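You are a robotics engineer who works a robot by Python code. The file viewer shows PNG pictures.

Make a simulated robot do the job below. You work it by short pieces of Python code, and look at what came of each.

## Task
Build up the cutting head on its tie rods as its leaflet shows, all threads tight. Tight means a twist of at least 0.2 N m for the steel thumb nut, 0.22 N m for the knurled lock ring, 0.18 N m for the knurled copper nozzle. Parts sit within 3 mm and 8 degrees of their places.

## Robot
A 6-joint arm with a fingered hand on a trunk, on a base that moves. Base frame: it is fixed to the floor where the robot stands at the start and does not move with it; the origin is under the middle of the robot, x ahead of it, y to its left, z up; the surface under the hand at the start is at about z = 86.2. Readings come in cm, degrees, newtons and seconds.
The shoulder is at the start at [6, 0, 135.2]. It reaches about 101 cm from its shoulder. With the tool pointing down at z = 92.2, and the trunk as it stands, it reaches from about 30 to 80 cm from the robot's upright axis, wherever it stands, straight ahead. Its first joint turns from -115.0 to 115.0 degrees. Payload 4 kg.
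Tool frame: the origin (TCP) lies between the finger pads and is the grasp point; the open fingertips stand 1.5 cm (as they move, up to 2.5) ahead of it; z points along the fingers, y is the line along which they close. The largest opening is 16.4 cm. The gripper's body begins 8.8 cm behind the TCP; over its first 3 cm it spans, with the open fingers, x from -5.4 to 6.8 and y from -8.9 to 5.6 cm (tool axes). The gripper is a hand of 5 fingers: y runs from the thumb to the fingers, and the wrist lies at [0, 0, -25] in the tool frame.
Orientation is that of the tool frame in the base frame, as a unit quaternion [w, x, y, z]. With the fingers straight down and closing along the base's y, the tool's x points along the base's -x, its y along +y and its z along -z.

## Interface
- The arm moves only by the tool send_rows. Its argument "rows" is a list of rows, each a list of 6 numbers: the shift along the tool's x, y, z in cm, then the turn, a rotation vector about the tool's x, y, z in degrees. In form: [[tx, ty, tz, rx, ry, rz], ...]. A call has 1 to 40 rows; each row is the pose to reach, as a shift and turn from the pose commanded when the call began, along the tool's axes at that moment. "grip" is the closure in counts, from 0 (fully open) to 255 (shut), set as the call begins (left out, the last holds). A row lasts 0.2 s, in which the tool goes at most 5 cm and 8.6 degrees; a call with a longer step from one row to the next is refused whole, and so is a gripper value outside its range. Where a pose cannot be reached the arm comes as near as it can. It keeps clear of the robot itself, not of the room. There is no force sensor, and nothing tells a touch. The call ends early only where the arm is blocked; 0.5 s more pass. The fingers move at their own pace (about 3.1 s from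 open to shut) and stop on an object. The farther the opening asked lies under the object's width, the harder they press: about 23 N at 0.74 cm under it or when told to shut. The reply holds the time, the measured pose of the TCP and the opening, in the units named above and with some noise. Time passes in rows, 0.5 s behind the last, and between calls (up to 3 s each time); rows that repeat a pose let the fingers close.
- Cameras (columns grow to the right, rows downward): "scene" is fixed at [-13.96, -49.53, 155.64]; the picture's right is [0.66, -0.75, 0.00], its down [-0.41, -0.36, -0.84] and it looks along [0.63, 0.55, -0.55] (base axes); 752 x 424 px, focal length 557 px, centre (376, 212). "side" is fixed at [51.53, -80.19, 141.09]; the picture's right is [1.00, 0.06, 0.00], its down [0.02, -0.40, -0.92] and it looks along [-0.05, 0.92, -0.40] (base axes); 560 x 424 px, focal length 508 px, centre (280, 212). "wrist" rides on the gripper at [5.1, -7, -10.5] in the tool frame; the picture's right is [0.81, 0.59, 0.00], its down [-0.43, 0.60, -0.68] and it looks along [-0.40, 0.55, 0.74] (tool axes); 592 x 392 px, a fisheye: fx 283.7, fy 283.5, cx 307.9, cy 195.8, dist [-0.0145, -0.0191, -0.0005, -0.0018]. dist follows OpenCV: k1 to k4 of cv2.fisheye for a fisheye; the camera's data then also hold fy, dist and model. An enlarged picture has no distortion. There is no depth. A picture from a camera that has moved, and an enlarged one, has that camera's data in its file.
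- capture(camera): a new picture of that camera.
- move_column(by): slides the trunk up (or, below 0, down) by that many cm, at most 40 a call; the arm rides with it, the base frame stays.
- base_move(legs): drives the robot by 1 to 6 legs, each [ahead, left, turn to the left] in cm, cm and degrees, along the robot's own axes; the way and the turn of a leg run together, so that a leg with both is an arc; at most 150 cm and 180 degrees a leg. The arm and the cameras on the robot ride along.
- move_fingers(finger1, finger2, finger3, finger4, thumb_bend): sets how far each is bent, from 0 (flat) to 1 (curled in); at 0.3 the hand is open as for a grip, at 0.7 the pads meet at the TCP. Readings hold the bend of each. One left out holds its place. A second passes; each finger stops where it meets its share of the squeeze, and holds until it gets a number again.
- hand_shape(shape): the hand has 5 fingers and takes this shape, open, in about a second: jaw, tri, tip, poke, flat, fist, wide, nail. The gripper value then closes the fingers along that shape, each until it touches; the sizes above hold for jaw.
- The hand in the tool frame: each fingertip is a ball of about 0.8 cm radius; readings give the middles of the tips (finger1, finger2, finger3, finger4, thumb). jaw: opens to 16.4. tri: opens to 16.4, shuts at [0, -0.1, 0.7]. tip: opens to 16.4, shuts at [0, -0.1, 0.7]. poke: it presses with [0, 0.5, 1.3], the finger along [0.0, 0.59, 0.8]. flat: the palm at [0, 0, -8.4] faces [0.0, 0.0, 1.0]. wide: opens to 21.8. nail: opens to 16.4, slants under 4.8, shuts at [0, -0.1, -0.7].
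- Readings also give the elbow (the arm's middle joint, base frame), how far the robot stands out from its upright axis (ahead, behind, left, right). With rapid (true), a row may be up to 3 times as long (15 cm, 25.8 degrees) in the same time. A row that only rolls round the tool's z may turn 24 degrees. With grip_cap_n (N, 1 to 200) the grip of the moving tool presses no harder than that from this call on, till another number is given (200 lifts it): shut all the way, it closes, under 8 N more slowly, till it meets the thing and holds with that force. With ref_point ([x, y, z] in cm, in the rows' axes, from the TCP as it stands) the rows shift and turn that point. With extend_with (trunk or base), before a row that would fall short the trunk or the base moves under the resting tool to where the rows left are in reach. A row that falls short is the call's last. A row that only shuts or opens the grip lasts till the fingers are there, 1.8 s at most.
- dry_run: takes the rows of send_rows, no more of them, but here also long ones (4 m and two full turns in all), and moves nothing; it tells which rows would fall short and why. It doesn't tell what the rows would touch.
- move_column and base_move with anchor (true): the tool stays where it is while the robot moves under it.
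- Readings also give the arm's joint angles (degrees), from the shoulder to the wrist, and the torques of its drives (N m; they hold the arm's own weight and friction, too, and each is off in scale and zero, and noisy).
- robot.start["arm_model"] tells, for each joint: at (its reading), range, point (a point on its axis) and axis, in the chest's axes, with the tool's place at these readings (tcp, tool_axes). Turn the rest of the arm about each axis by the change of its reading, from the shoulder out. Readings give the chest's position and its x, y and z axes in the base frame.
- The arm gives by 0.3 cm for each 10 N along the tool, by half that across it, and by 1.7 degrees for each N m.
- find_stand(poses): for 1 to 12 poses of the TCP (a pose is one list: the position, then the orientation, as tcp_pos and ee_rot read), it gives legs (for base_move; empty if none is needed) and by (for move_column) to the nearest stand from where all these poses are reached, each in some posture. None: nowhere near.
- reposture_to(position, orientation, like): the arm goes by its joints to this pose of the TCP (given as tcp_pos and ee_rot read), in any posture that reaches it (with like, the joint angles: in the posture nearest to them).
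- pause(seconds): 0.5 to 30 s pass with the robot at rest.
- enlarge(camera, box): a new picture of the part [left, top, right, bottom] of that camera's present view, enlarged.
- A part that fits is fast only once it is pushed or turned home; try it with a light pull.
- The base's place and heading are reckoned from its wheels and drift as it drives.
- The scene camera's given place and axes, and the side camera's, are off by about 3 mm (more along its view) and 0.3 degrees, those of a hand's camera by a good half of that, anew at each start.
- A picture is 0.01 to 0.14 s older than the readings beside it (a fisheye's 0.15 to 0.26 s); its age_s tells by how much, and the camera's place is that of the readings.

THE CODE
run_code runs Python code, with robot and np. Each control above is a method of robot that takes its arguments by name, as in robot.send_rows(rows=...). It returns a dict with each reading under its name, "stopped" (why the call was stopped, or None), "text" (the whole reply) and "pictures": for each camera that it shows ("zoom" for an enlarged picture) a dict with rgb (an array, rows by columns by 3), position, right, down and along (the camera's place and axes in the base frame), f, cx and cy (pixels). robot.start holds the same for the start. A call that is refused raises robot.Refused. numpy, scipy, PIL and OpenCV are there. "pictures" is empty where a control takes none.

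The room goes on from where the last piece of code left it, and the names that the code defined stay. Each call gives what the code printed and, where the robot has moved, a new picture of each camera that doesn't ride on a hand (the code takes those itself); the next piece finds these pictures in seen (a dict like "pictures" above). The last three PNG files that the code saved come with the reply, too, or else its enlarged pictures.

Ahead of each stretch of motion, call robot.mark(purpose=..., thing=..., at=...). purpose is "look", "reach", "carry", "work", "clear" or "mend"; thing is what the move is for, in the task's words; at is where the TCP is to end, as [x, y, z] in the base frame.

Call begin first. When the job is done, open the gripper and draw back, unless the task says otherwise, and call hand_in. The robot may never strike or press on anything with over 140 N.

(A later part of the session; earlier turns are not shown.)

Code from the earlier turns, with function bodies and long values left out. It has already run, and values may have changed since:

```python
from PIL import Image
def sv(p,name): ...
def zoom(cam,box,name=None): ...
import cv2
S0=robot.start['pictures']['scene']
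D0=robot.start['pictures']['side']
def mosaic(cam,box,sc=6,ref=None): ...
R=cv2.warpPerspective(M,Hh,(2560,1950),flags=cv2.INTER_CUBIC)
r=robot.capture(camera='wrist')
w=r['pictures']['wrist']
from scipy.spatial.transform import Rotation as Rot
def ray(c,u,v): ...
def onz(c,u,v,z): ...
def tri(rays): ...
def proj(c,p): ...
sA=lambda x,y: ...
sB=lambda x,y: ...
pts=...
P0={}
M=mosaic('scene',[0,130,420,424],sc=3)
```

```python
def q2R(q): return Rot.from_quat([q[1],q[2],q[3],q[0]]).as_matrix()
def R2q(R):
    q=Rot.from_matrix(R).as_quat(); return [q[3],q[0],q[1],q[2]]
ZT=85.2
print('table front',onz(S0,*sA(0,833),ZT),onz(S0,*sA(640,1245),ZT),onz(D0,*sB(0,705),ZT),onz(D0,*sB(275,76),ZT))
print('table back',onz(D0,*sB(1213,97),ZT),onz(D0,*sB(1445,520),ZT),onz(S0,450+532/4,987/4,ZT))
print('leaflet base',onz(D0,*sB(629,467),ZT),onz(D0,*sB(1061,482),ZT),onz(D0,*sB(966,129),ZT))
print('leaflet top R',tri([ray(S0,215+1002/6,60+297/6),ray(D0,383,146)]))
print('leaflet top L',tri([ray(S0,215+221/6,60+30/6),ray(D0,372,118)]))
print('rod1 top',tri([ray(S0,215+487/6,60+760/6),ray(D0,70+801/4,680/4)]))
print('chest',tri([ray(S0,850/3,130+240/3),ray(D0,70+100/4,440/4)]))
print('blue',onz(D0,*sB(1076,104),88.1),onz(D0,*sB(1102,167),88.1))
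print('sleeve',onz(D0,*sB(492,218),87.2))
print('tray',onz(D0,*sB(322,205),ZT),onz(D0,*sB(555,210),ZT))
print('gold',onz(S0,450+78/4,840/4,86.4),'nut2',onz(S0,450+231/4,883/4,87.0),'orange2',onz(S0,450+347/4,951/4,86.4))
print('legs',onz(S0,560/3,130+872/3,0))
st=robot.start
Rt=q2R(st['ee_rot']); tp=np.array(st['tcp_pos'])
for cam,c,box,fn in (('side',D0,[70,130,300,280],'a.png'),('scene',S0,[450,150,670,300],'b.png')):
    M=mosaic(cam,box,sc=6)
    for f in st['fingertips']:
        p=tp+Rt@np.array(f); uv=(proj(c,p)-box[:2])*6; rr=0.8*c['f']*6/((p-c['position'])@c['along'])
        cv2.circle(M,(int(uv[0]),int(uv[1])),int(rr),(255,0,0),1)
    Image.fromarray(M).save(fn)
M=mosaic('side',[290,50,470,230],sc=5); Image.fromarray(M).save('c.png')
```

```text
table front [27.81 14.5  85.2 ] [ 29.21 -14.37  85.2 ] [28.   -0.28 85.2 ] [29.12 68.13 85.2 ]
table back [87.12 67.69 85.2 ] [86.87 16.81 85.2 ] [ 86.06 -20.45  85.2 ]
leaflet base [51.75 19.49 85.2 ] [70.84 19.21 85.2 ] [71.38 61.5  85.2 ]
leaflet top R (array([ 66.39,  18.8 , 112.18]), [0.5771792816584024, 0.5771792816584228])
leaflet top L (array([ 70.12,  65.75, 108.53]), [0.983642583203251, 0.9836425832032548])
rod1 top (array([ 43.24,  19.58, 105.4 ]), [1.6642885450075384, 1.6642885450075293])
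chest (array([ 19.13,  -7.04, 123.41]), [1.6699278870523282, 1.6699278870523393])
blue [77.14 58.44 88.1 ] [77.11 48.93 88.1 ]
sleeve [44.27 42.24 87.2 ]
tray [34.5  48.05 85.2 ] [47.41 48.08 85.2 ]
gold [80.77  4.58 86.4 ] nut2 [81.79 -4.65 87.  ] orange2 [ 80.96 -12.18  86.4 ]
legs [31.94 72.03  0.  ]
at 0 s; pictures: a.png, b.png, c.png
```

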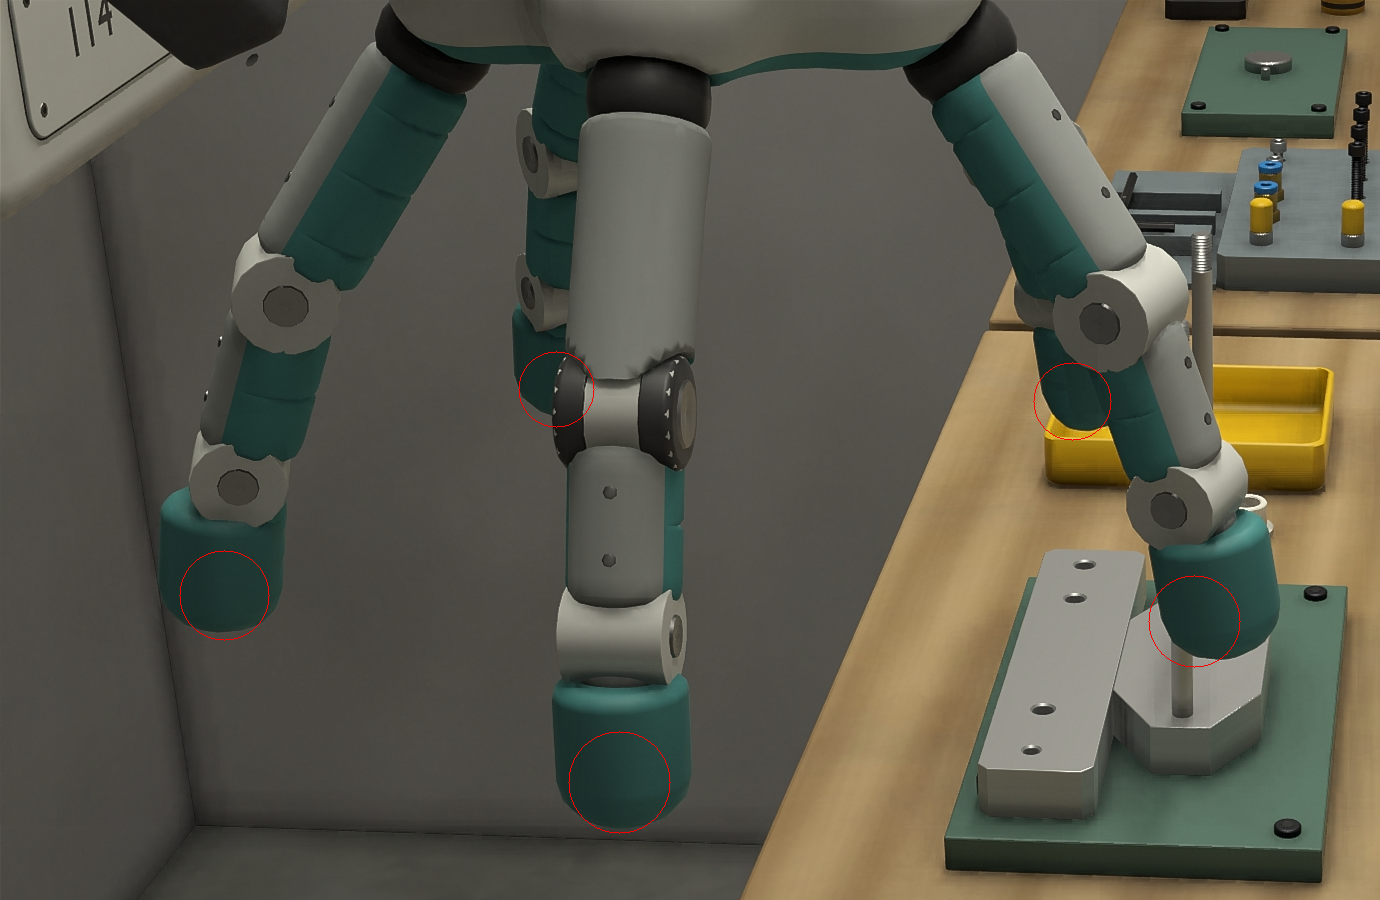

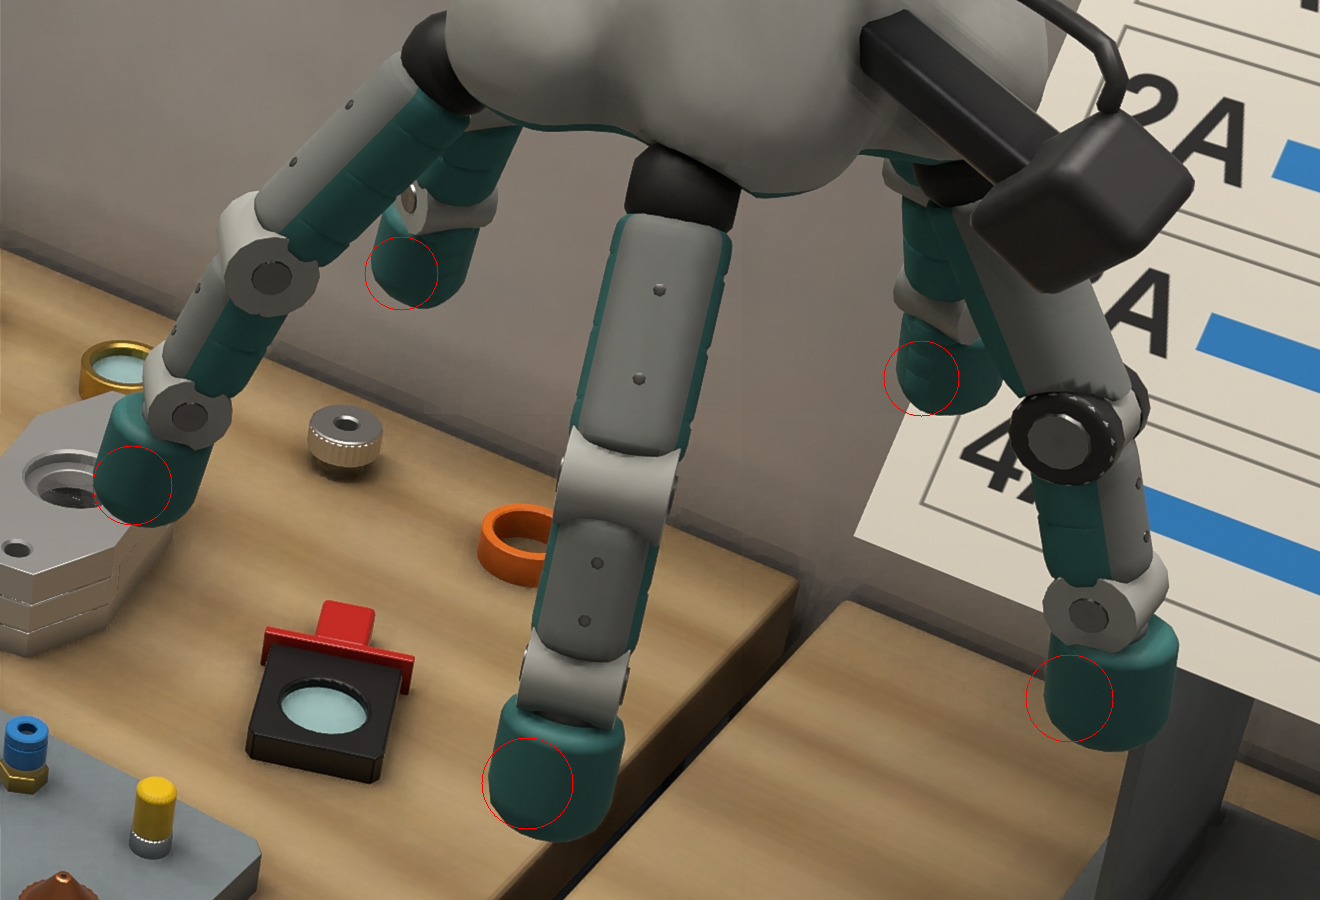

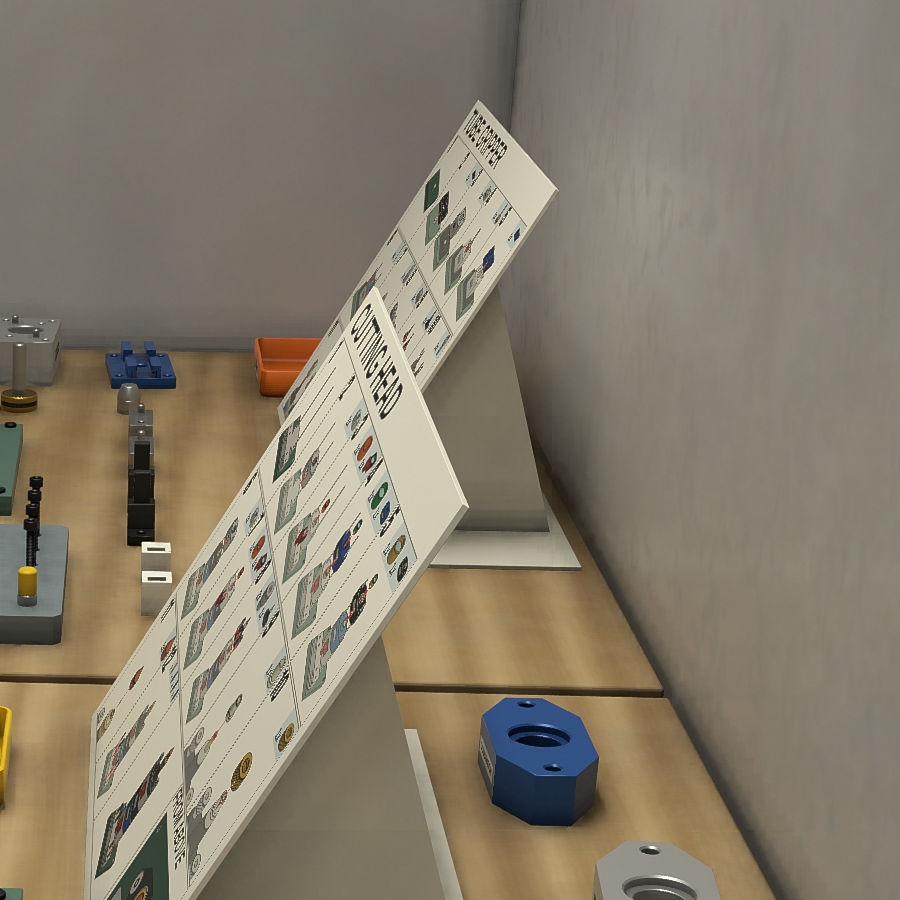

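```python
def gam(im,g=0.5): return np.clip((np.asarray(im)/255.)**g*255,0,255).astype(np.uint8)
z=zoom('wrist',[380,0,592,200]); Image.fromarray(gam(z['rgb'],0.45)).resize((1184,784),Image.BICUBIC).save('a.png'); zb=z
print({k:(v if k!='rgb' else v.shape) for k,v in z.items()})
o,d=ray(S0,678/3,130+622/3)
for yy in (60,63,66): print(o+d*(yy-o[1])/d[1])
qd=[0,0,1,0]
for nm,ps in {'blue':[[77.1,53.7,88]],'greyA':[[79.4,32,88]],'cap':[[80.2,16.7,87]],'nut2':[[81.8,-4.6,87]],'or2':[[81,-12.2,87]],'all':[[77.1,53.7,88],[81,-12.2,87],[43,24.4,110]],
   'three':[[80.8,4.6,87],[81.8,-4.6,87],[81,-12.2,87],[80.2,16.7,87],[43,24.4,110]]}.items():
    r=robot.find_stand(poses=[p+qd for p in ps]); print(nm,r['text'])
```

```text
{'position': array([ 33.99, -37.22, 129.21]), 'right': array([-0.81,  0.59,  0.  ]), 'down': array([0.43, 0.59, 0.68]), 'along': array([ 0.4 ,  0.55, -0.74]), 'f': 272.8, 'cx': 6.8, 'cy': 584.8, 'age_s': 0.211, 'rgb': (592, 592, 3)}
[44.98 60.   35.92]
[46.59 63.   32.64]
[48.21 66.   29.36]
blue legs: [[15.0, 30.0, 0.0]]
by: -20.0
greyA legs: [[15.0, 15.0, 0.0]]
by: -20.0
cap legs: [[15.0, 15.0, 0.0]]
by: -10.0
nut2 legs: [[15.0, 15.0, 0.0]]
by: -20.0
or2 legs: [[15.0, 15.0, 0.0]]
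by: -20.0
all legs: None
by: None
three legs: None
by: None
at 0 s; pictures: scene, side, a.png
```

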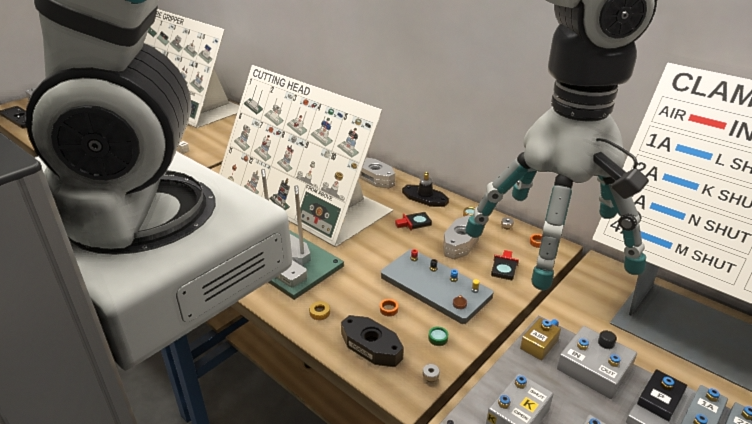

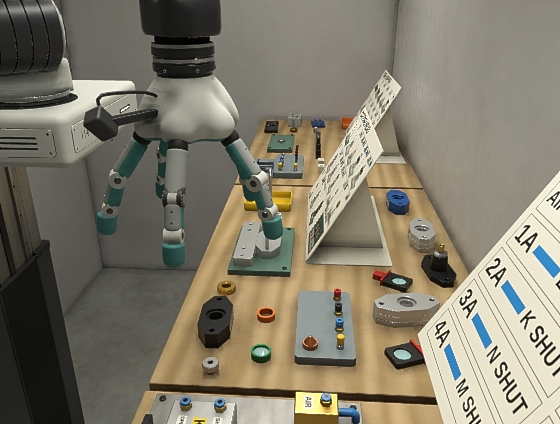

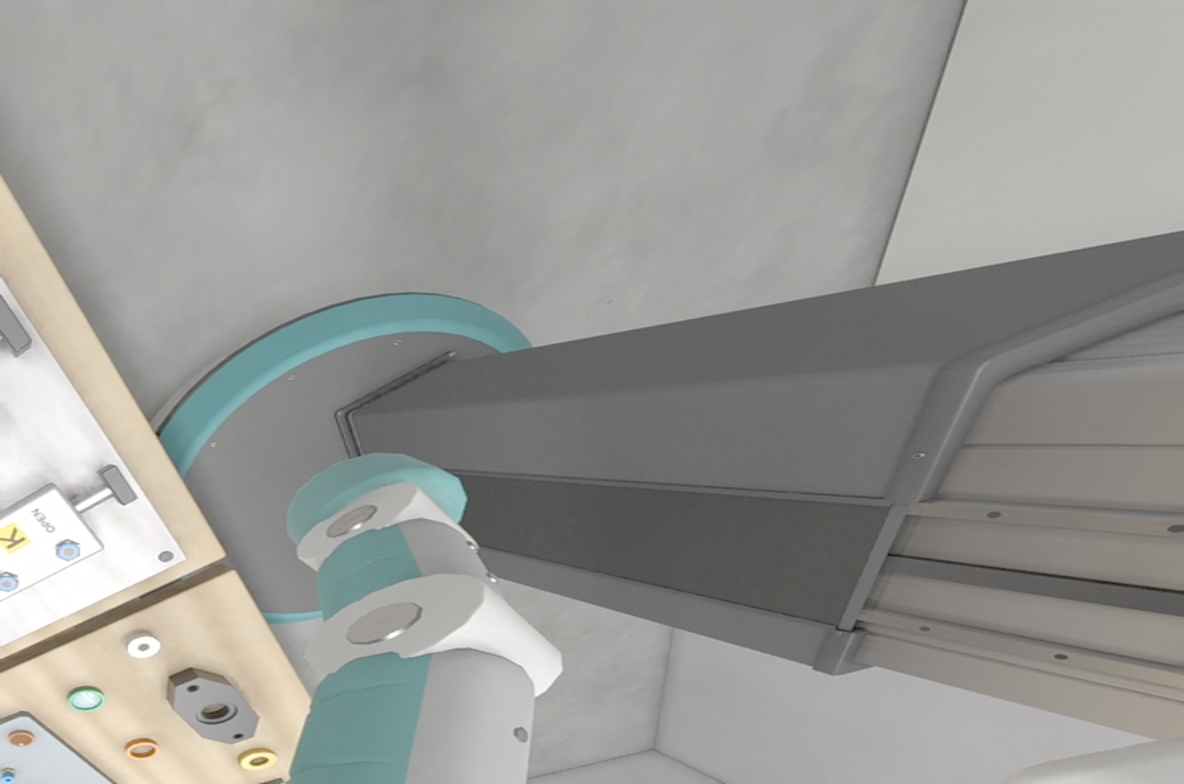

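```python
r=robot.capture(camera='wrist'); print(r.keys()); print(r['text'])
L=[]
for i in range(6):
    r=robot.capture(camera='wrist'); w=r['pictures']['wrist']; print(r.get('tcp_pos'),r.get('ee_rot'),r.get('joint torques'),np.array(w['position']),np.round(w['along'],4).tolist())
r=robot.dry_run(rows=[[0,0,0,0,0,0]]); print(r)
import inspect
print([m for m in dir(robot) if not m.startswith('_')])
```

```text
dict_keys(['stopped', 'text', 'taken', 'pictures'])
taken
None None None [ 33.99 -37.22 129.21] [0.3968, 0.5487, -0.7359]
None None None [ 33.99 -37.22 129.21] [0.3968, 0.5487, -0.7359]
None None None [ 33.99 -37.22 129.21] [0.3968, 0.5487, -0.7359]
None None None [ 33.99 -37.22 129.21] [0.3968, 0.5487, -0.7359]
None None None [ 33.99 -37.22 129.21] [0.3968, 0.5487, -0.7359]
None None None [ 33.99 -37.22 129.21] [0.3968, 0.5487, -0.7359]
{'stopped': None, 'text': 'every row is in reach\nfingertips at the last pose, as now bent (base frame): [[30.5, -33.1, 118.1], [33.7, -23.0, 118.1], [44.3, -23.0, 118.1], [47.5, -33.1, 118.1], [39.1, -39.3, 118.1]]', 'every row is in reach': '', 'fingertips at the last pose, as now bent (base frame)': [[30.5, -33.1, 118.1], [33.7, -23.0, 118.1], [44.3, -23.0, 118.1], [47.5, -33.1, 118.1], [39.1, -39.3, 118.1]], 'pictures': {}}
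['Refused', 'start']
at 0 s; pictures: scene, side
```

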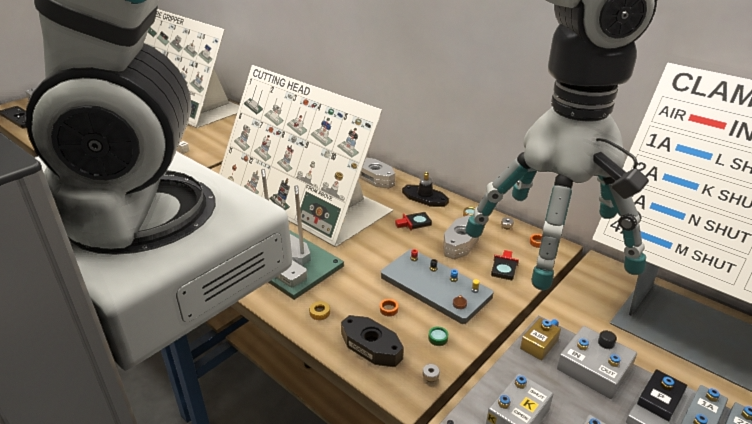

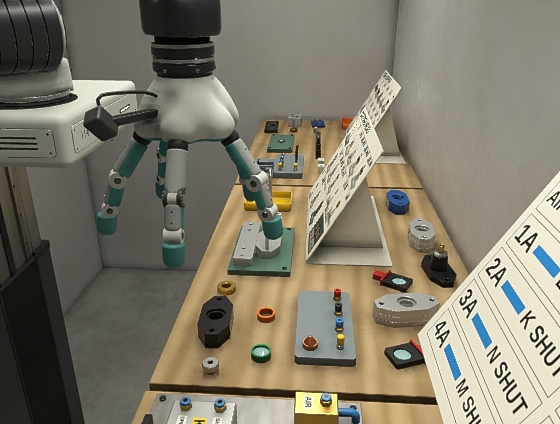

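```python
from scipy.optimize import least_squares
from scipy import ndimage as ndi
CORR={'scene':np.zeros(6),'side':np.zeros(6),'wrist':np.zeros(6)}   # shift (camera axes, cm), turn (camera axes, rad)
WOFF=[np.zeros(3),0.0]  # world = Rz(a)*reading + t
def Rz(a): return Rot.from_euler('z',a,degrees=True).as_matrix()
def fix(p,cam,corr=None):
    c=dict(p); k=CORR[cam] if corr is None else corr
    R=np.array([p['right'],p['down'],p['along']],float).T
    U,_,Vt=np.linalg.svd(R); R=U@Vt
    pos=np.array(p['position'],float)+R@k[:3]; R=R@Rot.from_rotvec(k[3:]).as_matrix()
    if cam=='wrist':
        W=Rz(p.get('woff',WOFF)[1]); pos=W@pos+p.get('woff',WOFF)[0]; R=W@R
    c['position']=pos; c['right'],c['down'],c['along']=R.T; c['cam']=cam; c['raw']=p
    return c
def fproj(w,p):
    q=np.asarray(p,float)-w['position']; x,y,z=q@w['right'],q@w['down'],q@w['along']
    r=np.hypot(x,y); th=np.arctan2(r,z); k=w['dist']
    td=th*(1+k[0]*th**2+k[1]*th**4+k[2]*th**6+k[3]*th**8)
    return np.stack([w['cx']+w['f']*td*x/np.maximum(r,1e-9),w['cy']+w['fy']*td*y/np.maximum(r,1e-9)],-1)
def wcap():
    p=robot.capture(camera='wrist')['pictures']['wrist']; p['woff']=[WOFF[0].copy(),WOFF[1]]; return fix(p,'wrist')
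def look(cam,p,sc=6,w=None):
    if cam=='wrist':
        w=w or wcap(); u,v=fproj(w,p); W,H=592,392
    else:
        c=fix(S0 if cam=='scene' else D0,cam); u,v=proj(c,p); H,W=c['rgb'].shape[:2]
    bw,bh=W/sc,H/sc
    l=float(np.clip(u-bw/2,0,W-bw)); t=float(np.clip(v-bh/2,0,H-bh))
    z=zoom(cam,[l,t,l+bw,t+bh]); z['woff']=[WOFF[0].copy(),WOFF[1]]
    return fix(z,cam)
def crop(c,p,half,up=2,curves=(),g=1.0,size=None):
    u,v=proj(c,p); d=(np.asarray(p)-c['position'])@c['along']; h=half*c['f']/d
    if size: up=size/(2*h)
    n=int(2*h*up); A=np.array([[up,0,-(u-h)*up],[0,up,-(v-h)*up]])
    im=cv2.warpAffine(gam(c['rgb'],g),A,(n,n) if not size else (size,size),flags=cv2.INTER_CUBIC)
    for cv in curves:
        q=(proj(c,cv)-PX-[u-h,v-h])*up
        for a in q: cv2.circle(im,(int(round(a[0]*4)),int(round(a[1]*4))),3,(255,0,255),-1,cv2.LINE_AA,2)
    return im
PX=0.5
def row(ims,name):
    H=max(i.shape[0] for i in ims); out=np.hstack([np.pad(i,((0,H-i.shape[0]),(0,4),(0,0))) for i in ims]); Image.fromarray(out).save(name)
w0=wcap()
for nm,fn in (('focus c','a.png'),):
    cs=[look(k,P0[nm],w=w0) for k in ('scene','side','wrist')]
    print([(c['f'],c['cx'],c['cy'],c['rgb'].shape) for c in cs])
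    row([crop(c,P0[nm]-[0,0,1],7,size=640,g=0.6) for c in cs],fn)
cs=[look(k,[70.4,-0.5,87.5],w=w0) for k in ('scene','side','wrist')]
row([crop(c,[70.4,-0.5,87.5],7,size=640) for c in cs],'b.png')
cs=[look(k,[71,11.5,86],w=w0) for k in ('scene','side','wrist')]
row([crop(c,[70,11.5,86],4.5,size=640,g=0.7) for c in cs],'c.png')
```

```text
[(3340.4, 404.5, -513.0, (424, 752, 3)), (3044.8, 667.7, -402.4, (424, 560, 3)), (1417.0, -236.3, 544.6, (592, 592, 3))]
at 0 s; pictures: a.png, b.png, c.png
```

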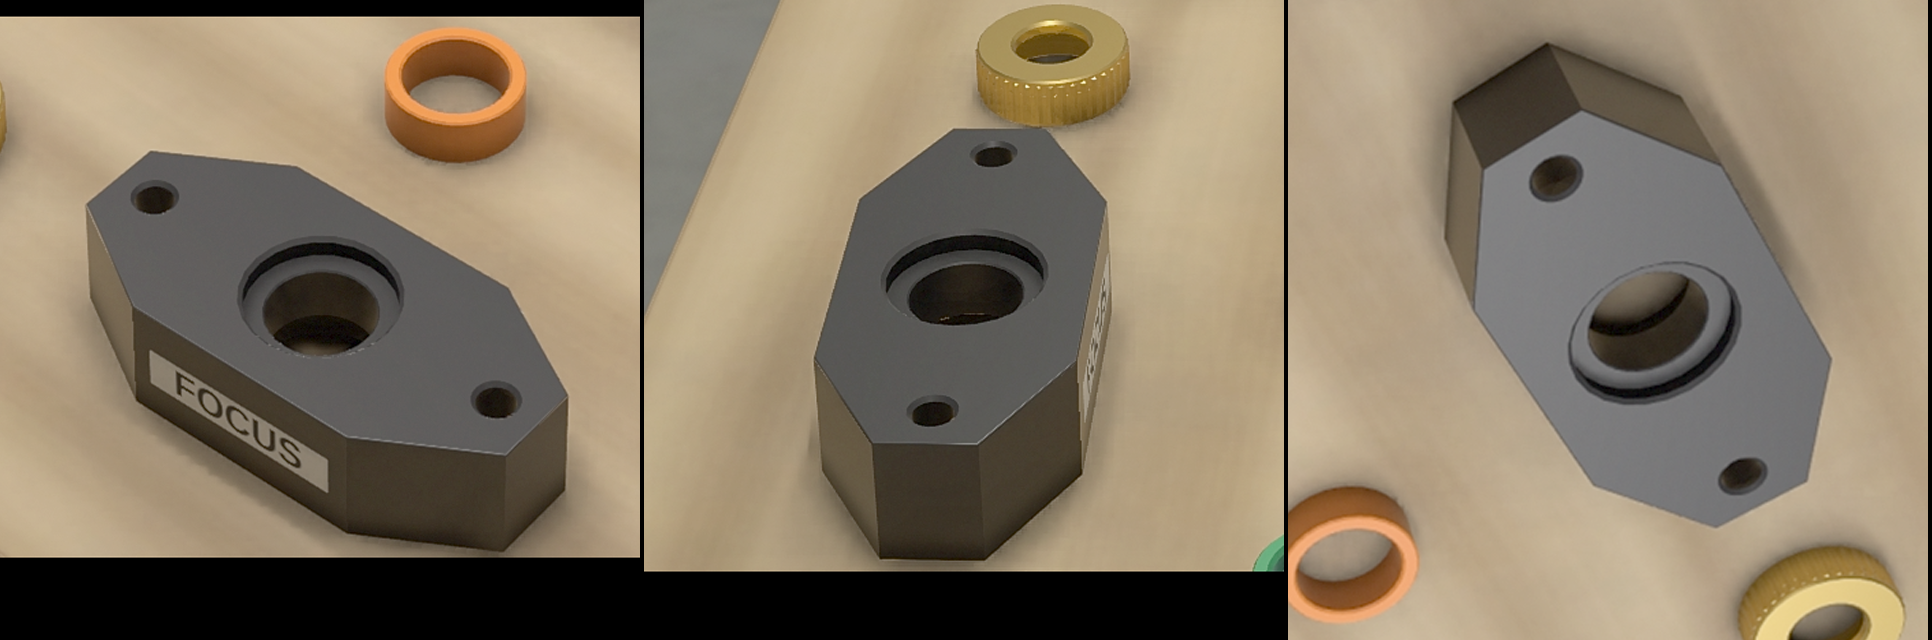

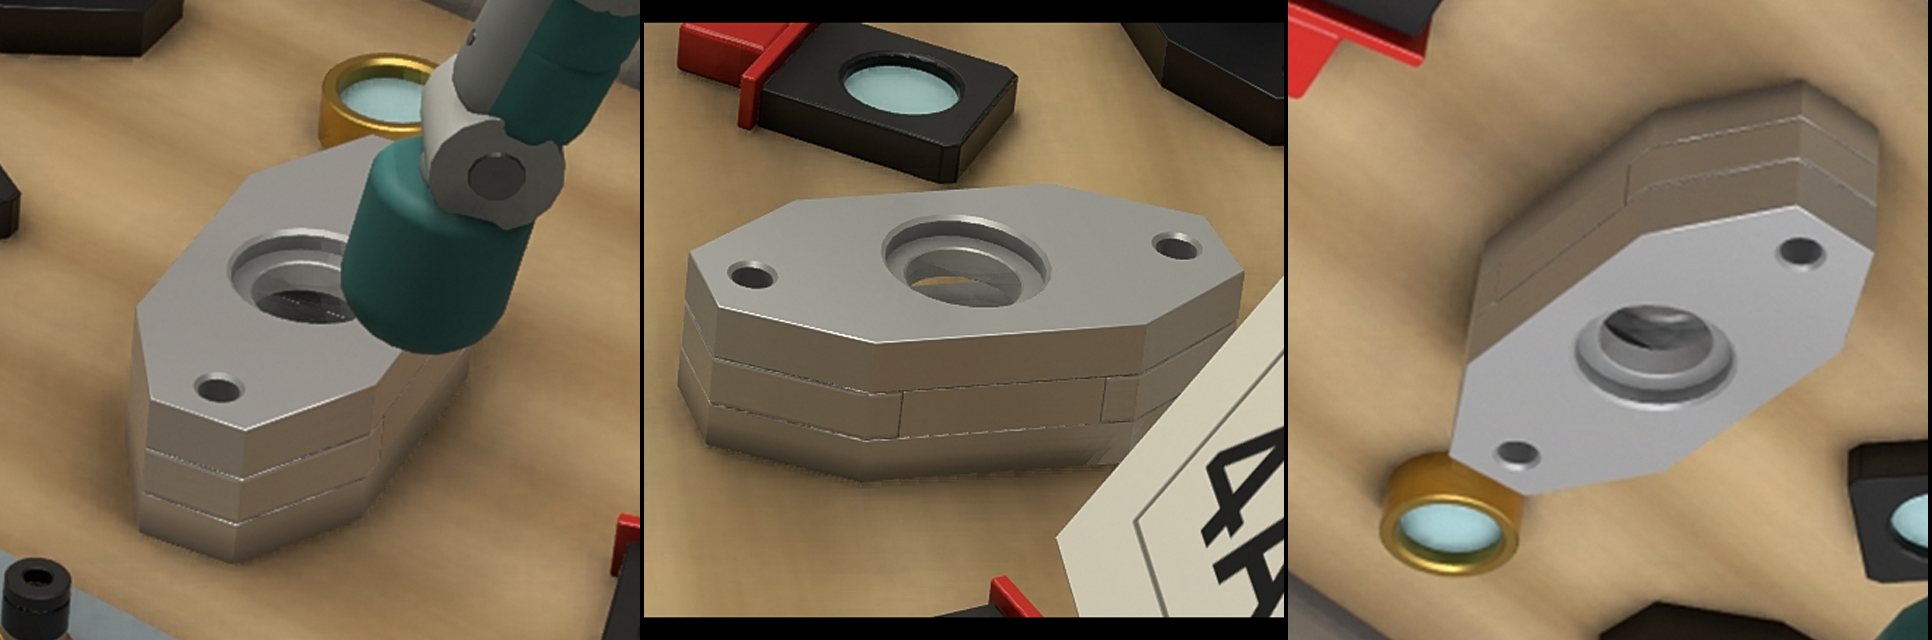

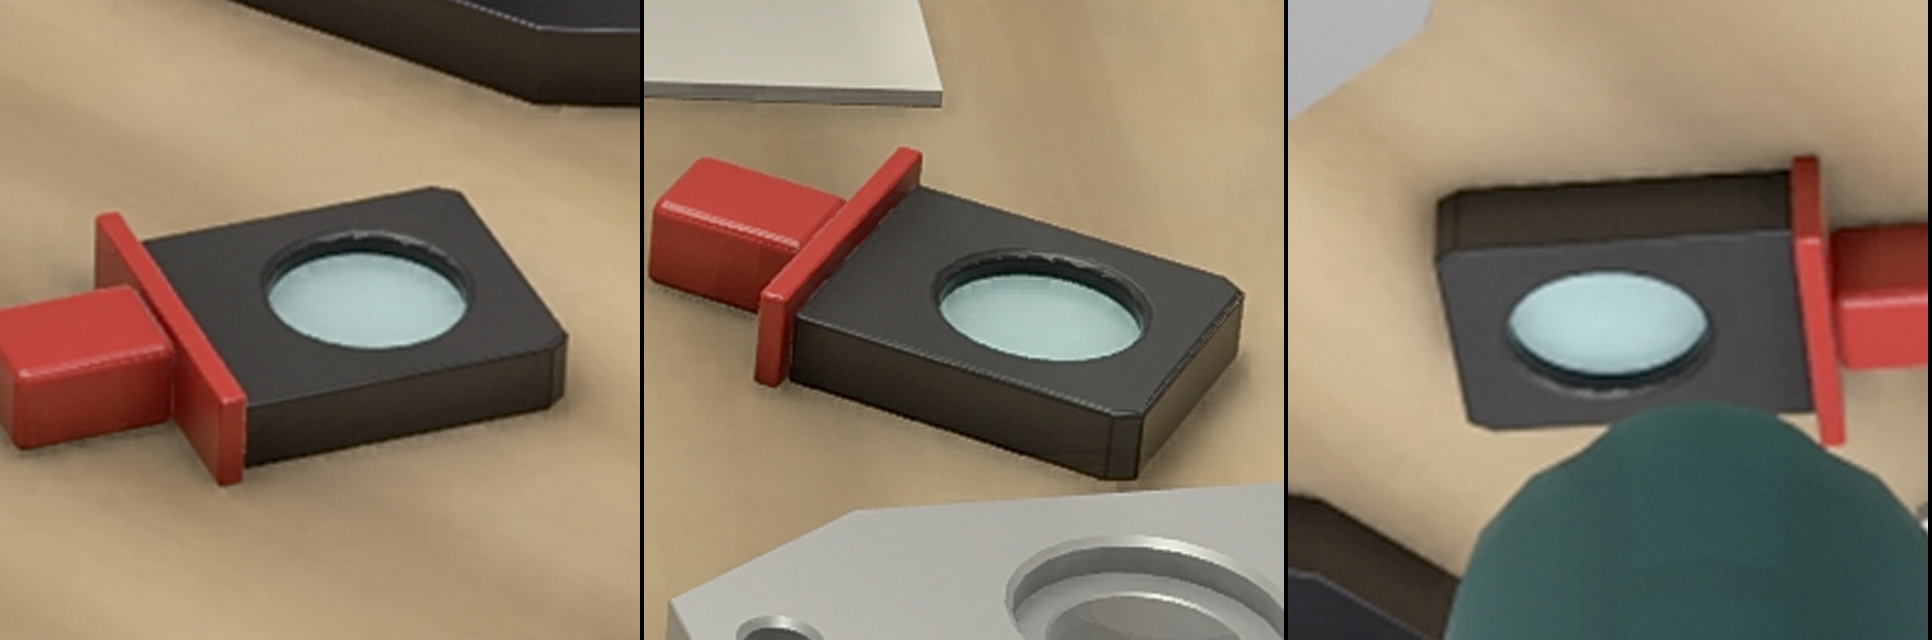

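```python
PX=0.5   # pixel index = projected coordinate - PX
def crop(c,p,half,size=640,curves=(),g=1.0):
    u,v=proj(c,p); d=(np.asarray(p)-c['position'])@c['along']; h=half*c['f']/d
    up=size/(2*h); A=np.array([[up,0,-(u-h-PX)*up],[0,up,-(v-h-PX)*up]])
    im=cv2.warpAffine(gam(c['rgb'],g),A,(size,size),flags=cv2.INTER_CUBIC)
    for cv in curves:
        q=(proj(c,cv)-[u-h,v-h])*up
        for a in q.reshape(-1,2):
            if abs(a).max()<5000: cv2.circle(im,(int(round(a[0]*4)),int(round(a[1]*4))),3,(255,0,255),-1,cv2.LINE_AA,2)
    return im,(c,u-h,v-h,up,size)
LAST={}
def show(items,name,ncol=3):
    ims=[i[0] for i in items]; s=ims[0].shape[0]; nr=(len(ims)+ncol-1)//ncol; nc=min(ncol,len(ims))
    out=np.zeros((nr*s,nc*s,3),np.uint8)
    for k,i in enumerate(ims): out[k//ncol*s:k//ncol*s+s,k%ncol*s:k%ncol*s+s]=i
    Image.fromarray(out).save(name); LAST[name[0]]=(items,ncol,s)
def pk(n,x,y):
    items,ncol,s=LAST[n]; k=int(y//s)*ncol+int(x//s); c,u0,v0,up,_=items[k][1]
    return c,u0+(x%s)/up,v0+(y%s)/up
def pray(n,x,y): return ray(*pk(n,x,y))
def pz(n,x,y,z): return onz(*pk(n,x,y),z)
def seg(a,b,n=12,m=0.08):
    t=np.linspace(m,1-m,n)[:,None]; return np.array(a,float)*(1-t)+np.array(b,float)*t
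def circ(c,r,n=40,R=np.eye(3),a0=0,a1=360):
    t=np.radians(np.linspace(a0,a1,n,endpoint=(a1-a0)<360)); return np.asarray(c,float)+(np.stack([r*np.cos(t),r*np.sin(t),0*t],1))@R.T
def smooth(c,s=1.0):
    k='sm%g'%s; raw=c['raw']
    if k not in raw: raw[k]=ndi.gaussian_filter((np.asarray(raw['rgb'],float)/255)**0.7*255,(s,s,0))
    return raw[k]
def edges(c,cv,rad,thr=2.0,s=1.0):
    q=proj(c,cv); t=np.gradient(q,axis=0); t/=np.linalg.norm(t,axis=1)[:,None]+1e-12; n=np.stack([-t[:,1],t[:,0]],1)
    ss=np.arange(-rad-1,rad+1.01,0.25); P=q[:,None]+ss[None,:,None]*n[:,None]-PX
    im=smooth(c,s); H,W=im.shape[:2]
    pr=np.stack([ndi.map_coordinates(im[...,k],[P[...,1],P[...,0]],order=1,mode='nearest') for k in range(3)],-1)
    g=np.linalg.norm(pr[:,8:]-pr[:,:-8],axis=-1)/2/1.7; s2=ss[4:-4]
    gw=g*np.exp(-0.5*(s2/rad)**2)
    loc=np.zeros_like(g,bool); loc[:,1:-1]=(g[:,1:-1]>=g[:,2:])&(g[:,1:-1]>=g[:,:-2])
    j=np.argmax(gw*loc,1); i=np.arange(len(j)); ok=(g[i,j]>thr)&loc[i,j]&(q[:,0]>3)&(q[:,0]<W-3)&(q[:,1]>3)&(q[:,1]<H-3)
    return q+s2[j][:,None]*n,n,ok
def efit(model,x0,rads=(8,5,3,2),prior=None,fs=0.7,verbose=True,thr=2.0,s=1.0):
    # model(x) -> list of (camera, curve)
    x=np.array(x0,float)
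    for rad in rads:
        T=[edges(c,cv,rad,thr,s) for c,cv in model(x)]
        def res(x):
            out=[(((proj(c,cv)-t[0])*t[1]).sum(1))[t[2]] for (c,cv),t in zip(model(x),T)]
            return np.concatenate(out)
        def resp(x):
            r=res(x); f=max(fs,rad/4); r=np.sign(r)*f*np.sqrt(np.log1p((r/f)**2))
            return r if prior is None else np.concatenate([r,prior(x)])
        sol=least_squares(resp,x,diff_step=None,x_scale='jac',max_nfev=25); x=sol.x
    r=res(x)
    if verbose: print('  fit: n',len(r),'of',sum(len(t[2]) for t in T),'med %.2f'%np.median(abs(r)),'in1px %.2f'%np.mean(abs(r)<1))
    return x
pF=P0['focus c']-[0,0,1]
cF=[look(k,pF,w=w0) for k in ('scene','side','wrist')]
cF[0]=look('scene',pF,sc=5.5); cF[1]=look('side',pF,sc=5.5)
show([crop(c,P0['focus c']-[0,0,1],7,g=0.6) for c in cF],'a.png')
cor=[((151,151),(954,128),(1807,481)),((87,205),(954,128),(1807,481))]
tops={'s':[(151,151),(87,205),(135,307),(347,437),(505,455),(568,396),(509,288),(297,167)],
      'd':[(1045-4,129),(954-4,128),(860-4,199),(815-4,358),(875-4,444),(978-4,445),(1077-4,362),(1107-4,202)],
      'w':[(1715-8,527),(1807-8,481),(1831-8,359),(1719-8,163),(1582-8,111),(1484-8,169),(1475-8,311),(1594-8,485)]}
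T=[]
for a,b,c_ in zip(*tops.values()):
    x,e=tri([pray('a',*a),pray('a',*b),pray('a',*c_)]); print(x,np.round(e,2)); T.append(x)
print(tri([pray('a',503,551),pray('a',876,558)]))
```

```text
[36.35  0.61 88.25] [0.17 0.37 0.41]
[34.21  0.56 88.23] [0.19 0.4  0.44]
[32.64 -2.41 88.26] [0.19 0.37 0.42]
[32.85 -8.32 88.24] [0.17 0.36 0.4 ]
[ 34.65 -11.05  88.19] [0.21 0.36 0.44]
[ 36.78 -11.02  88.21] [0.22 0.36 0.45]
[38.38 -8.07 88.2 ] [0.25 0.37 0.48]
[38.16 -2.14 88.19] [0.2  0.38 0.46]
(array([ 34.87, -11.1 ,  85.21]), [0.15610002641966922, 0.15610002641967807])
at 0 s; pictures: a.png
```

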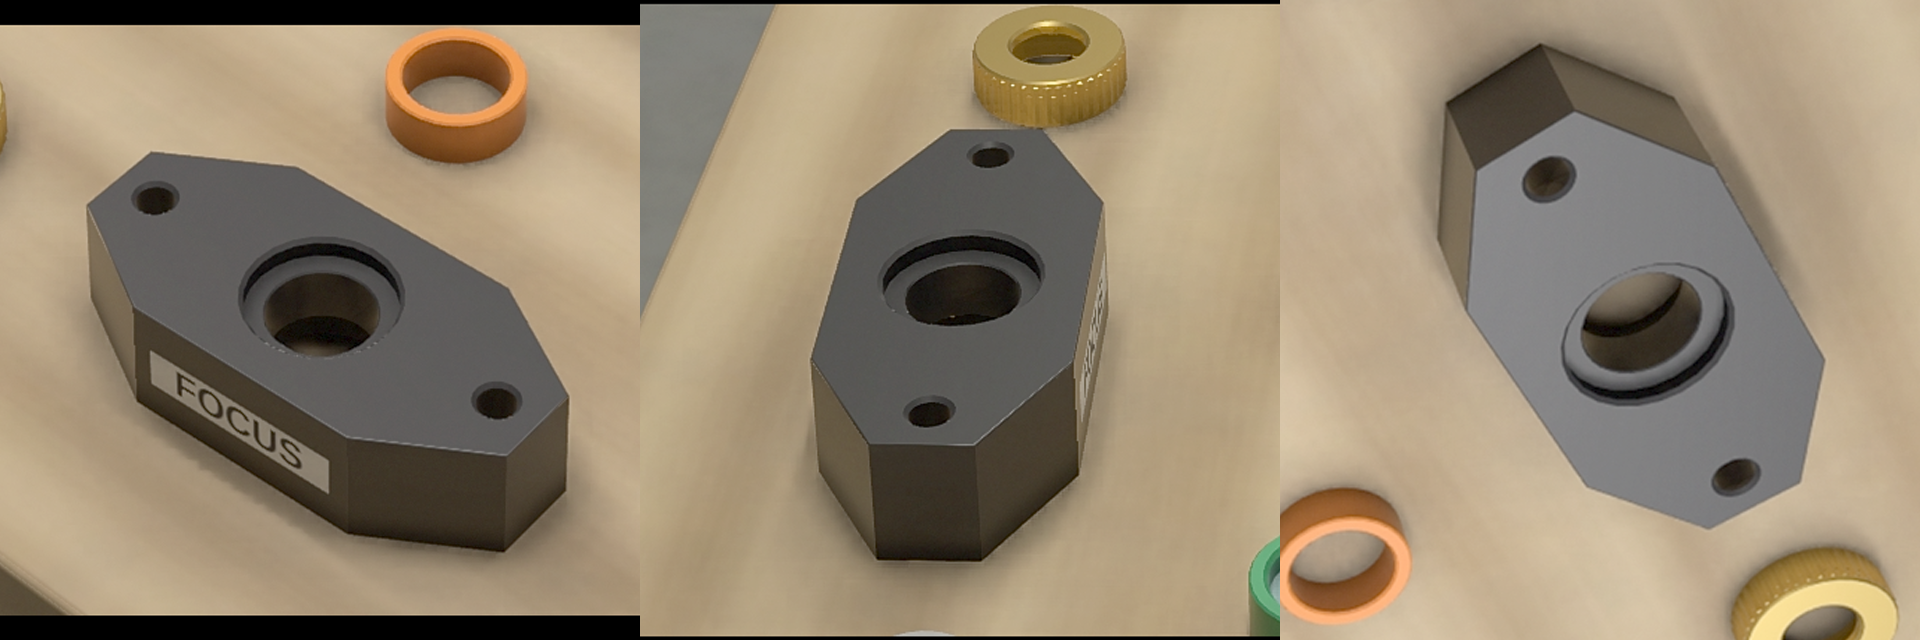

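```python
OBS=[]  # (name, cam, rawpic, u, v)
for i in range(8):
    for k in tops:
        c,u,v=pk('a',*tops[k][i]); OBS.append(('F%d'%i,c['cam'],c['raw'],u,v))
for k,(a,b) in pts.items():
    u,v=sA(*a); OBS.append((k,'scene',S0,u+0.0,v+0.0)); u,v=sB(*b); OBS.append((k,'side',D0,u,v))
# finger pins: approximate
tp=np.array([39.09,-30.24,118.73]); Rt=np.diag([-1.,1,-1])
ang={'f1':-18,'f2':54,'f3':126,'f4':198,'th':270}
def fpt(f,r,z,lat=0):
    a=np.radians(ang[f]); return np.array([r*np.cos(a)-lat*np.sin(a),r*np.sin(a)+lat*np.cos(a),z])
def hit(c,u,v,f,lat):
    a=np.radians(ang[f]); n=Rt@np.array([-np.sin(a),np.cos(a),0]); o,d=ray(c,u,v)
    p=o+d*((tp+n*lat-o)@n)/(d@n); q=Rt.T@(p-tp); return np.hypot(q[0],q[1]),q[2]
for nm,(x,y) in {'pin1':(285,306),'pin2':(237,487),'base':(432,40)}.items():
    print('f1',nm,np.round(hit(D0,70+x/6,130+y/6,'f1',-1.0 if nm!='base' else 0),2))
for nm,(x,y) in {'pin1':(1100,323),'pin2':(1168,510),'base':(962,45)}.items():
    print('f4',nm,np.round(hit(D0,70+x/6,130+y/6,'f4',1.0 if nm!='base' else 0),2))
its=[]
for cam,f,lat in (('side','f1',-1),('side','f4',1),('scene','f2',-1),('scene','th',1)):
    p=tp+Rt@fpt(f,7.6,-3.5,lat); its.append(crop(look(cam,p,sc=4),p,6.5))
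for f in ('f1','th'):
    p=tp+Rt@fpt(f,8.2,-2.5,0); its.append(crop(look('wrist',p,sc=2.2,w=w0),p,5))
show(its,'a.png')
```

```text
f1 pin1 [ 7.17 -4.92]
f1 pin2 [ 8.33 -1.77]
f1 base [ 4.28 -9.01]
f4 pin1 [ 7.98 -5.  ]
f4 pin2 [ 9.14 -1.84]
f4 base [ 5.09 -9.13]
at 0 s; pictures: a.png
```

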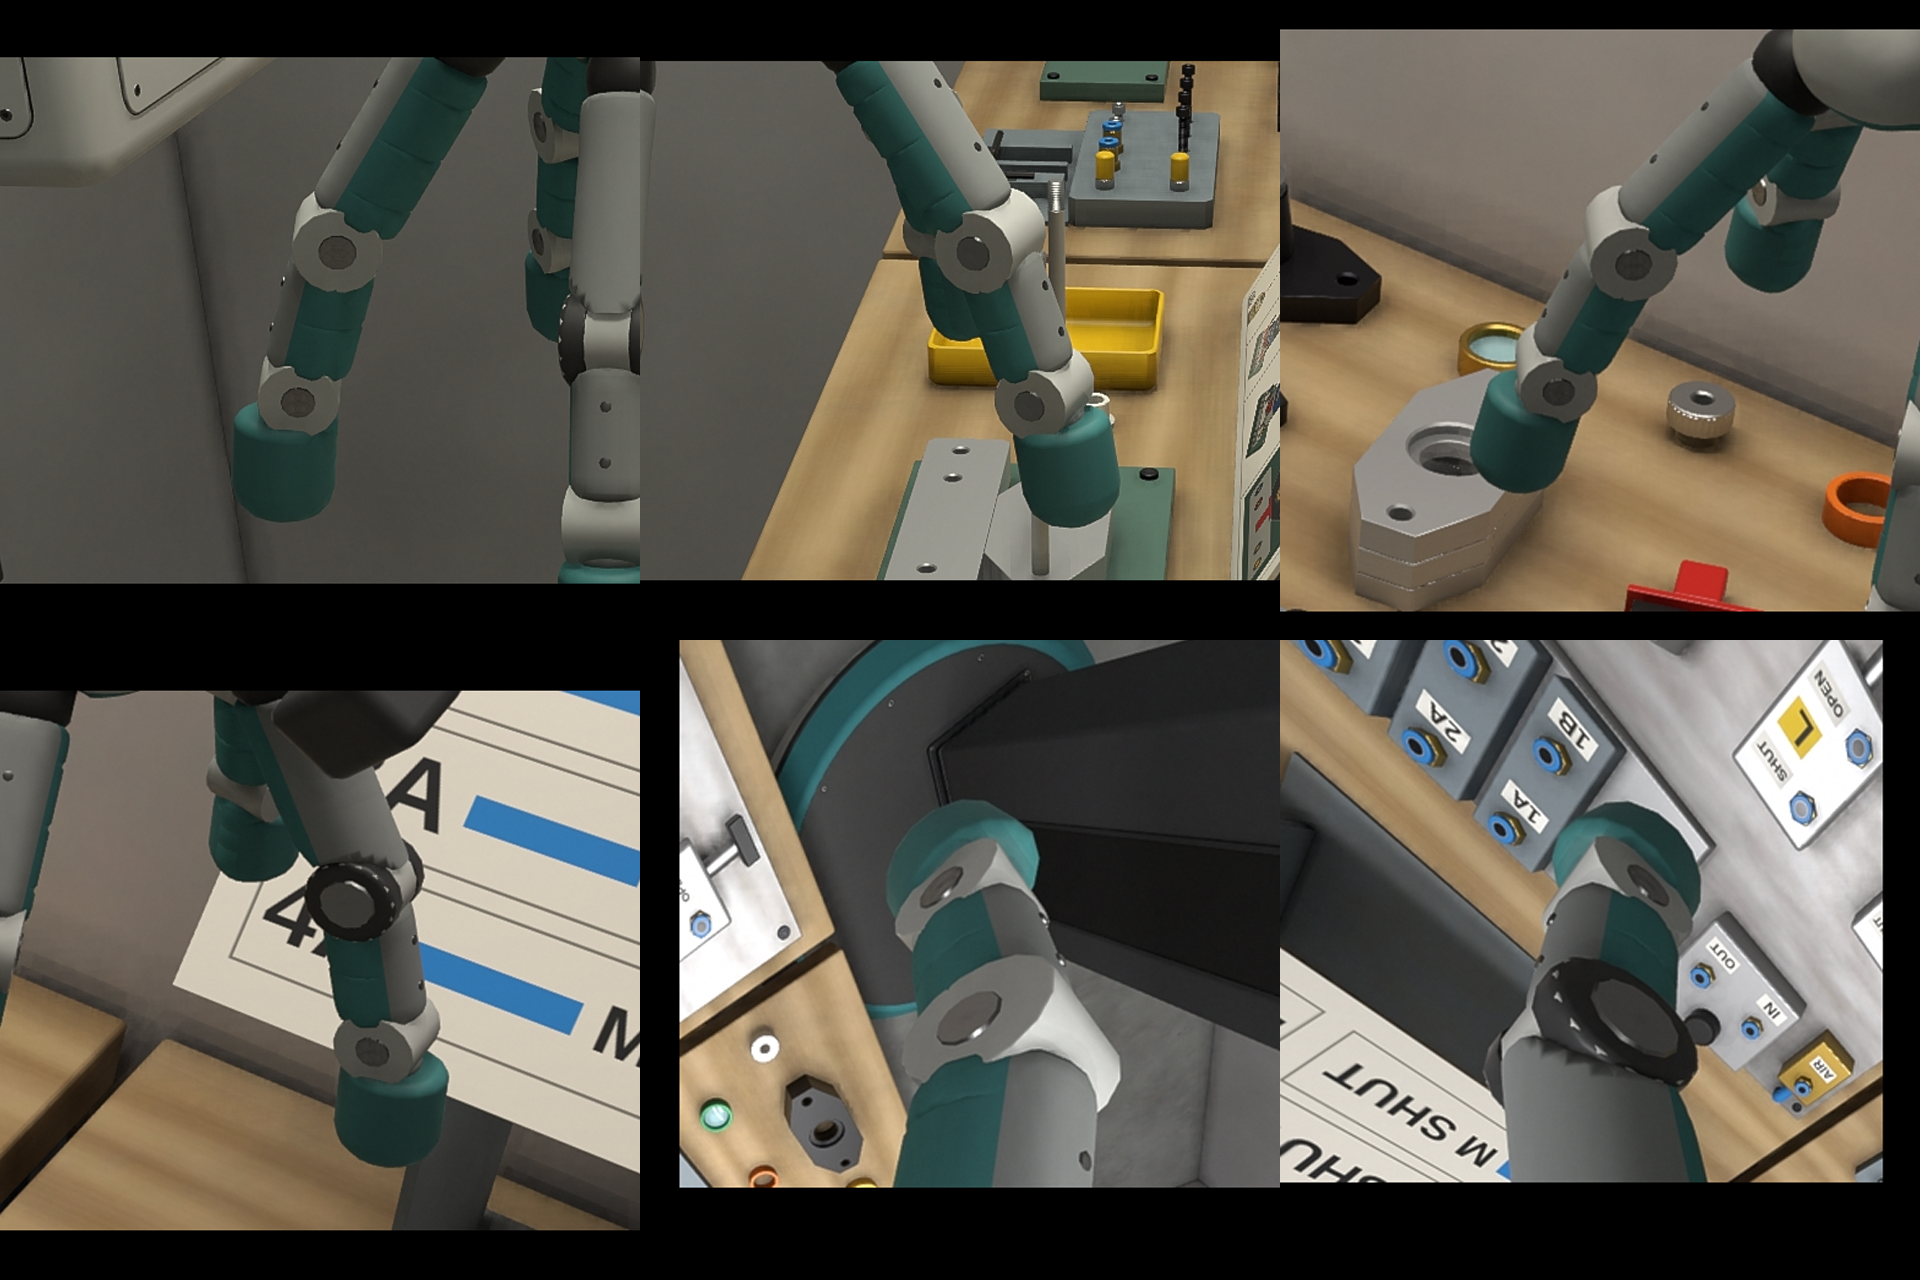

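```python
HP=[('f1',1,-1,(337,252)),('f1',2,-1,(297,402)),('f4',1,1,(972,253)),('f4',2,1,(1029,406)),('f2',1,-1,(1633,264)),('f2',2,-1,(1556,392)),
    ('th',1,1,(346,904)),('th',2,1,(372,1053)),('f1',1,-1,(969,1017)),('f1',2,-1,(944,886)),('th',1,1,(1626,1017)),('th',2,1,(1647,884))]
HOBS=[]
for f,j,s,xy in HP:
    c,u,v=pk('a',*xy); HOBS.append((f,j,s,c['cam'],c['raw'],u,v))
names=sorted(set(o[0] for o in OBS))
def initpts():
    return np.array([tri([ray(fix(o[2],o[1]),o[3],o[4]) for o in OBS if o[0]==n])[0] for n in names])
def err(c,p,u,v):
    d=(p-c['position'])@c['along']; return (proj(c,p)-[u,v])*d/c['f']
flat=[['F%d'%i for i in range(8)]+['focus h1','focus h2'],['greyA h1','greyA c','greyB h1'],['blue f','black f','red f'],['cap h1','cap h2'],['plate c bot','plate c2 bot']]
def ba(x):
    K={'scene':x[:6],'side':x[6:12],'wrist':x[12:18]}; h=x[18:26]; dt=x[26:32]; P=dict(zip(names,x[32:].reshape(-1,3))); out=[]
    cache={}
    def C(raw,cam):
        if id(raw) not in cache: cache[id(raw)]=fix(raw,cam,K[cam])
        return cache[id(raw)]
    for n,cam,raw,u,v in OBS: out+=list(err(C(raw,cam),P[n],u,v)/(0.04 if raw is not S0 and raw is not D0 else 0.06))
    for f,j,s,cam,raw,u,v in HOBS:
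        r,z,l=h[:3] if j==1 else h[3:6]
        if f=='th': l=l+h[5+j]
        out+=list(err(C(raw,cam),tp+dt[:3]+Rot.from_rotvec(dt[3:]).apply(Rt@fpt(f,r,z,s*l)),u,v)/0.05)
    for k,(sp,sr) in {'scene':(0.3,0.005),'side':(0.3,0.005),'wrist':(0.17,0.003)}.items():
        out+=list(K[k][:3]/[sp,sp,sp*1.7])+list(K[k][3:]/sr)
    out+=list(dt[:3]/0.05)+list(dt[3:]/0.002)+[(h[2]-1.1)/0.1,(h[5]-0.95)/0.1,(h[6]-0.15)/0.1,h[7]/0.05,(h[3]-8.75)/0.15,(h[4]+1.8)/0.1]
    for g in flat:
        zs=np.array([P[n][2] for n in g]); out+=list((zs-zs.mean())/0.02)
    out+=[(P['F0'][2]-3.0-P['plate c bot'][2])/0.05,(P['greyB h1'][2]-3.5-P['plate c bot'][2])/0.15]
    return np.array(out)
x0=np.concatenate([np.zeros(18),[7.57,-4.96,1.1,8.73,-1.8,0.95,0.15,0],np.zeros(6),initpts().ravel()])
sol=least_squares(ba,x0,loss='soft_l1',x_scale='jac',max_nfev=30); x=sol.x
for i,k in enumerate(('scene','side','wrist')): CORR[k]=x[6*i:6*i+6].copy(); print(k,CORR[k][:3],np.degrees(CORR[k][3:]))
print(x[18:26],x[26:29],np.sqrt(np.mean(sol.fun**2)))
P1=dict(zip(names,x[32:].reshape(-1,3)))
for k in names: print(k,P1[k])
```

```text
scene [-0.14 -0.19 -0.12] [-0.08 -0.23  0.01]
side [-0.28 -0.08  0.04] [-0.05 -0.14 -0.12]
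wrist [-0.21 -0.02 -0.1 ] [-0.19 -0.06 -0.01]
[ 7.48 -5.    1.07  8.66 -1.77  0.93  0.05  0.01] [-0.    0.   -0.01] 0.3697279296438385
F0 [36.19  0.99 88.03]
F1 [34.04  0.92 88.02]
F2 [32.46 -2.05 88.02]
F3 [32.69 -8.02 88.02]
F4 [ 34.5  -10.8   88.02]
F5 [ 36.63 -10.75  88.02]
F6 [38.23 -7.79 88.02]
F7 [38.01 -1.83 88.02]
black f [57.36 -1.6  88.7 ]
blue f [57.32 -6.4  88.7 ]
cap h1 [80.47 12.49 86.38]
cap h2 [79.09 21.98 86.38]
cap tip [79.83 17.3  91.71]
drawer1 glass [70.64 11.96 85.87]
drawer2 glass [ 67.55 -11.48  85.93]
focus c [35.35 -4.9  88.07]
focus h1 [35.51 -9.68 88.02]
focus h2 [35.15 -0.12 88.02]
green [ 44.16 -12.37  86.41]
greyA c [78.97 32.51 88.54]
greyA h1 [78.53 27.66 88.54]
greyB h1 [65.24 -0.55 88.54]
hole4 [37.31 16.73 88.34]
lock [35.27  7.52 86.36]
nozzle tip [ 52.27 -11.17  88.69]
nut1top [ 36.47 -16.49  86.97]
orange1 [44.11 -1.38 86.3 ]
plate c bot [34.51 13.76 85.05]
plate c2 [47.97 13.67 86.23]
plate c2 bot [47.94 13.69 85.05]
plate corner [34.55 13.6  86.4 ]
red f [57.4  3.2 88.7]
rod base [42.51 19.9  88.32]
screw [46.69 14.86 86.59]
yellow [ 57.26 -11.21  88.96]
at 0 s; pictures: none, as the robot has not moved
```

```python
ZT=85.03
w0=wcap()
def tri3(p,half,cams=('scene','side','wrist'),size=480,g=0.8,curves=()):
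    return [crop(look(k,p,w=w0),p,half,size=size,g=g,curves=curves) for k in cams]
its=[]
for k in ('orange1','green','nut1top','lock','nozzle tip','yellow'):
    its+=tri3(P1[k]-[0,0,0.8],2.2,cams=('scene','side'))
show(its,'a.png',ncol=4)
its=tri3(P1['cap tip']-[0,0,3],4.5,cams=('scene','side'))+tri3(P1['blue f']-[0,0,1],2,cams=('scene','side'))+tri3(np.array([42.5,19.9,104.5]),2,cams=('scene','side'))+tri3(np.array([43.8,42.6,86.5]),2.5,cams=('side',))+tri3(np.array([76.7,54,87]),4.5,cams=('side',))
show(its,'b.png',ncol=4)
```

```text
at 0 s; pictures: a.png, b.png
```

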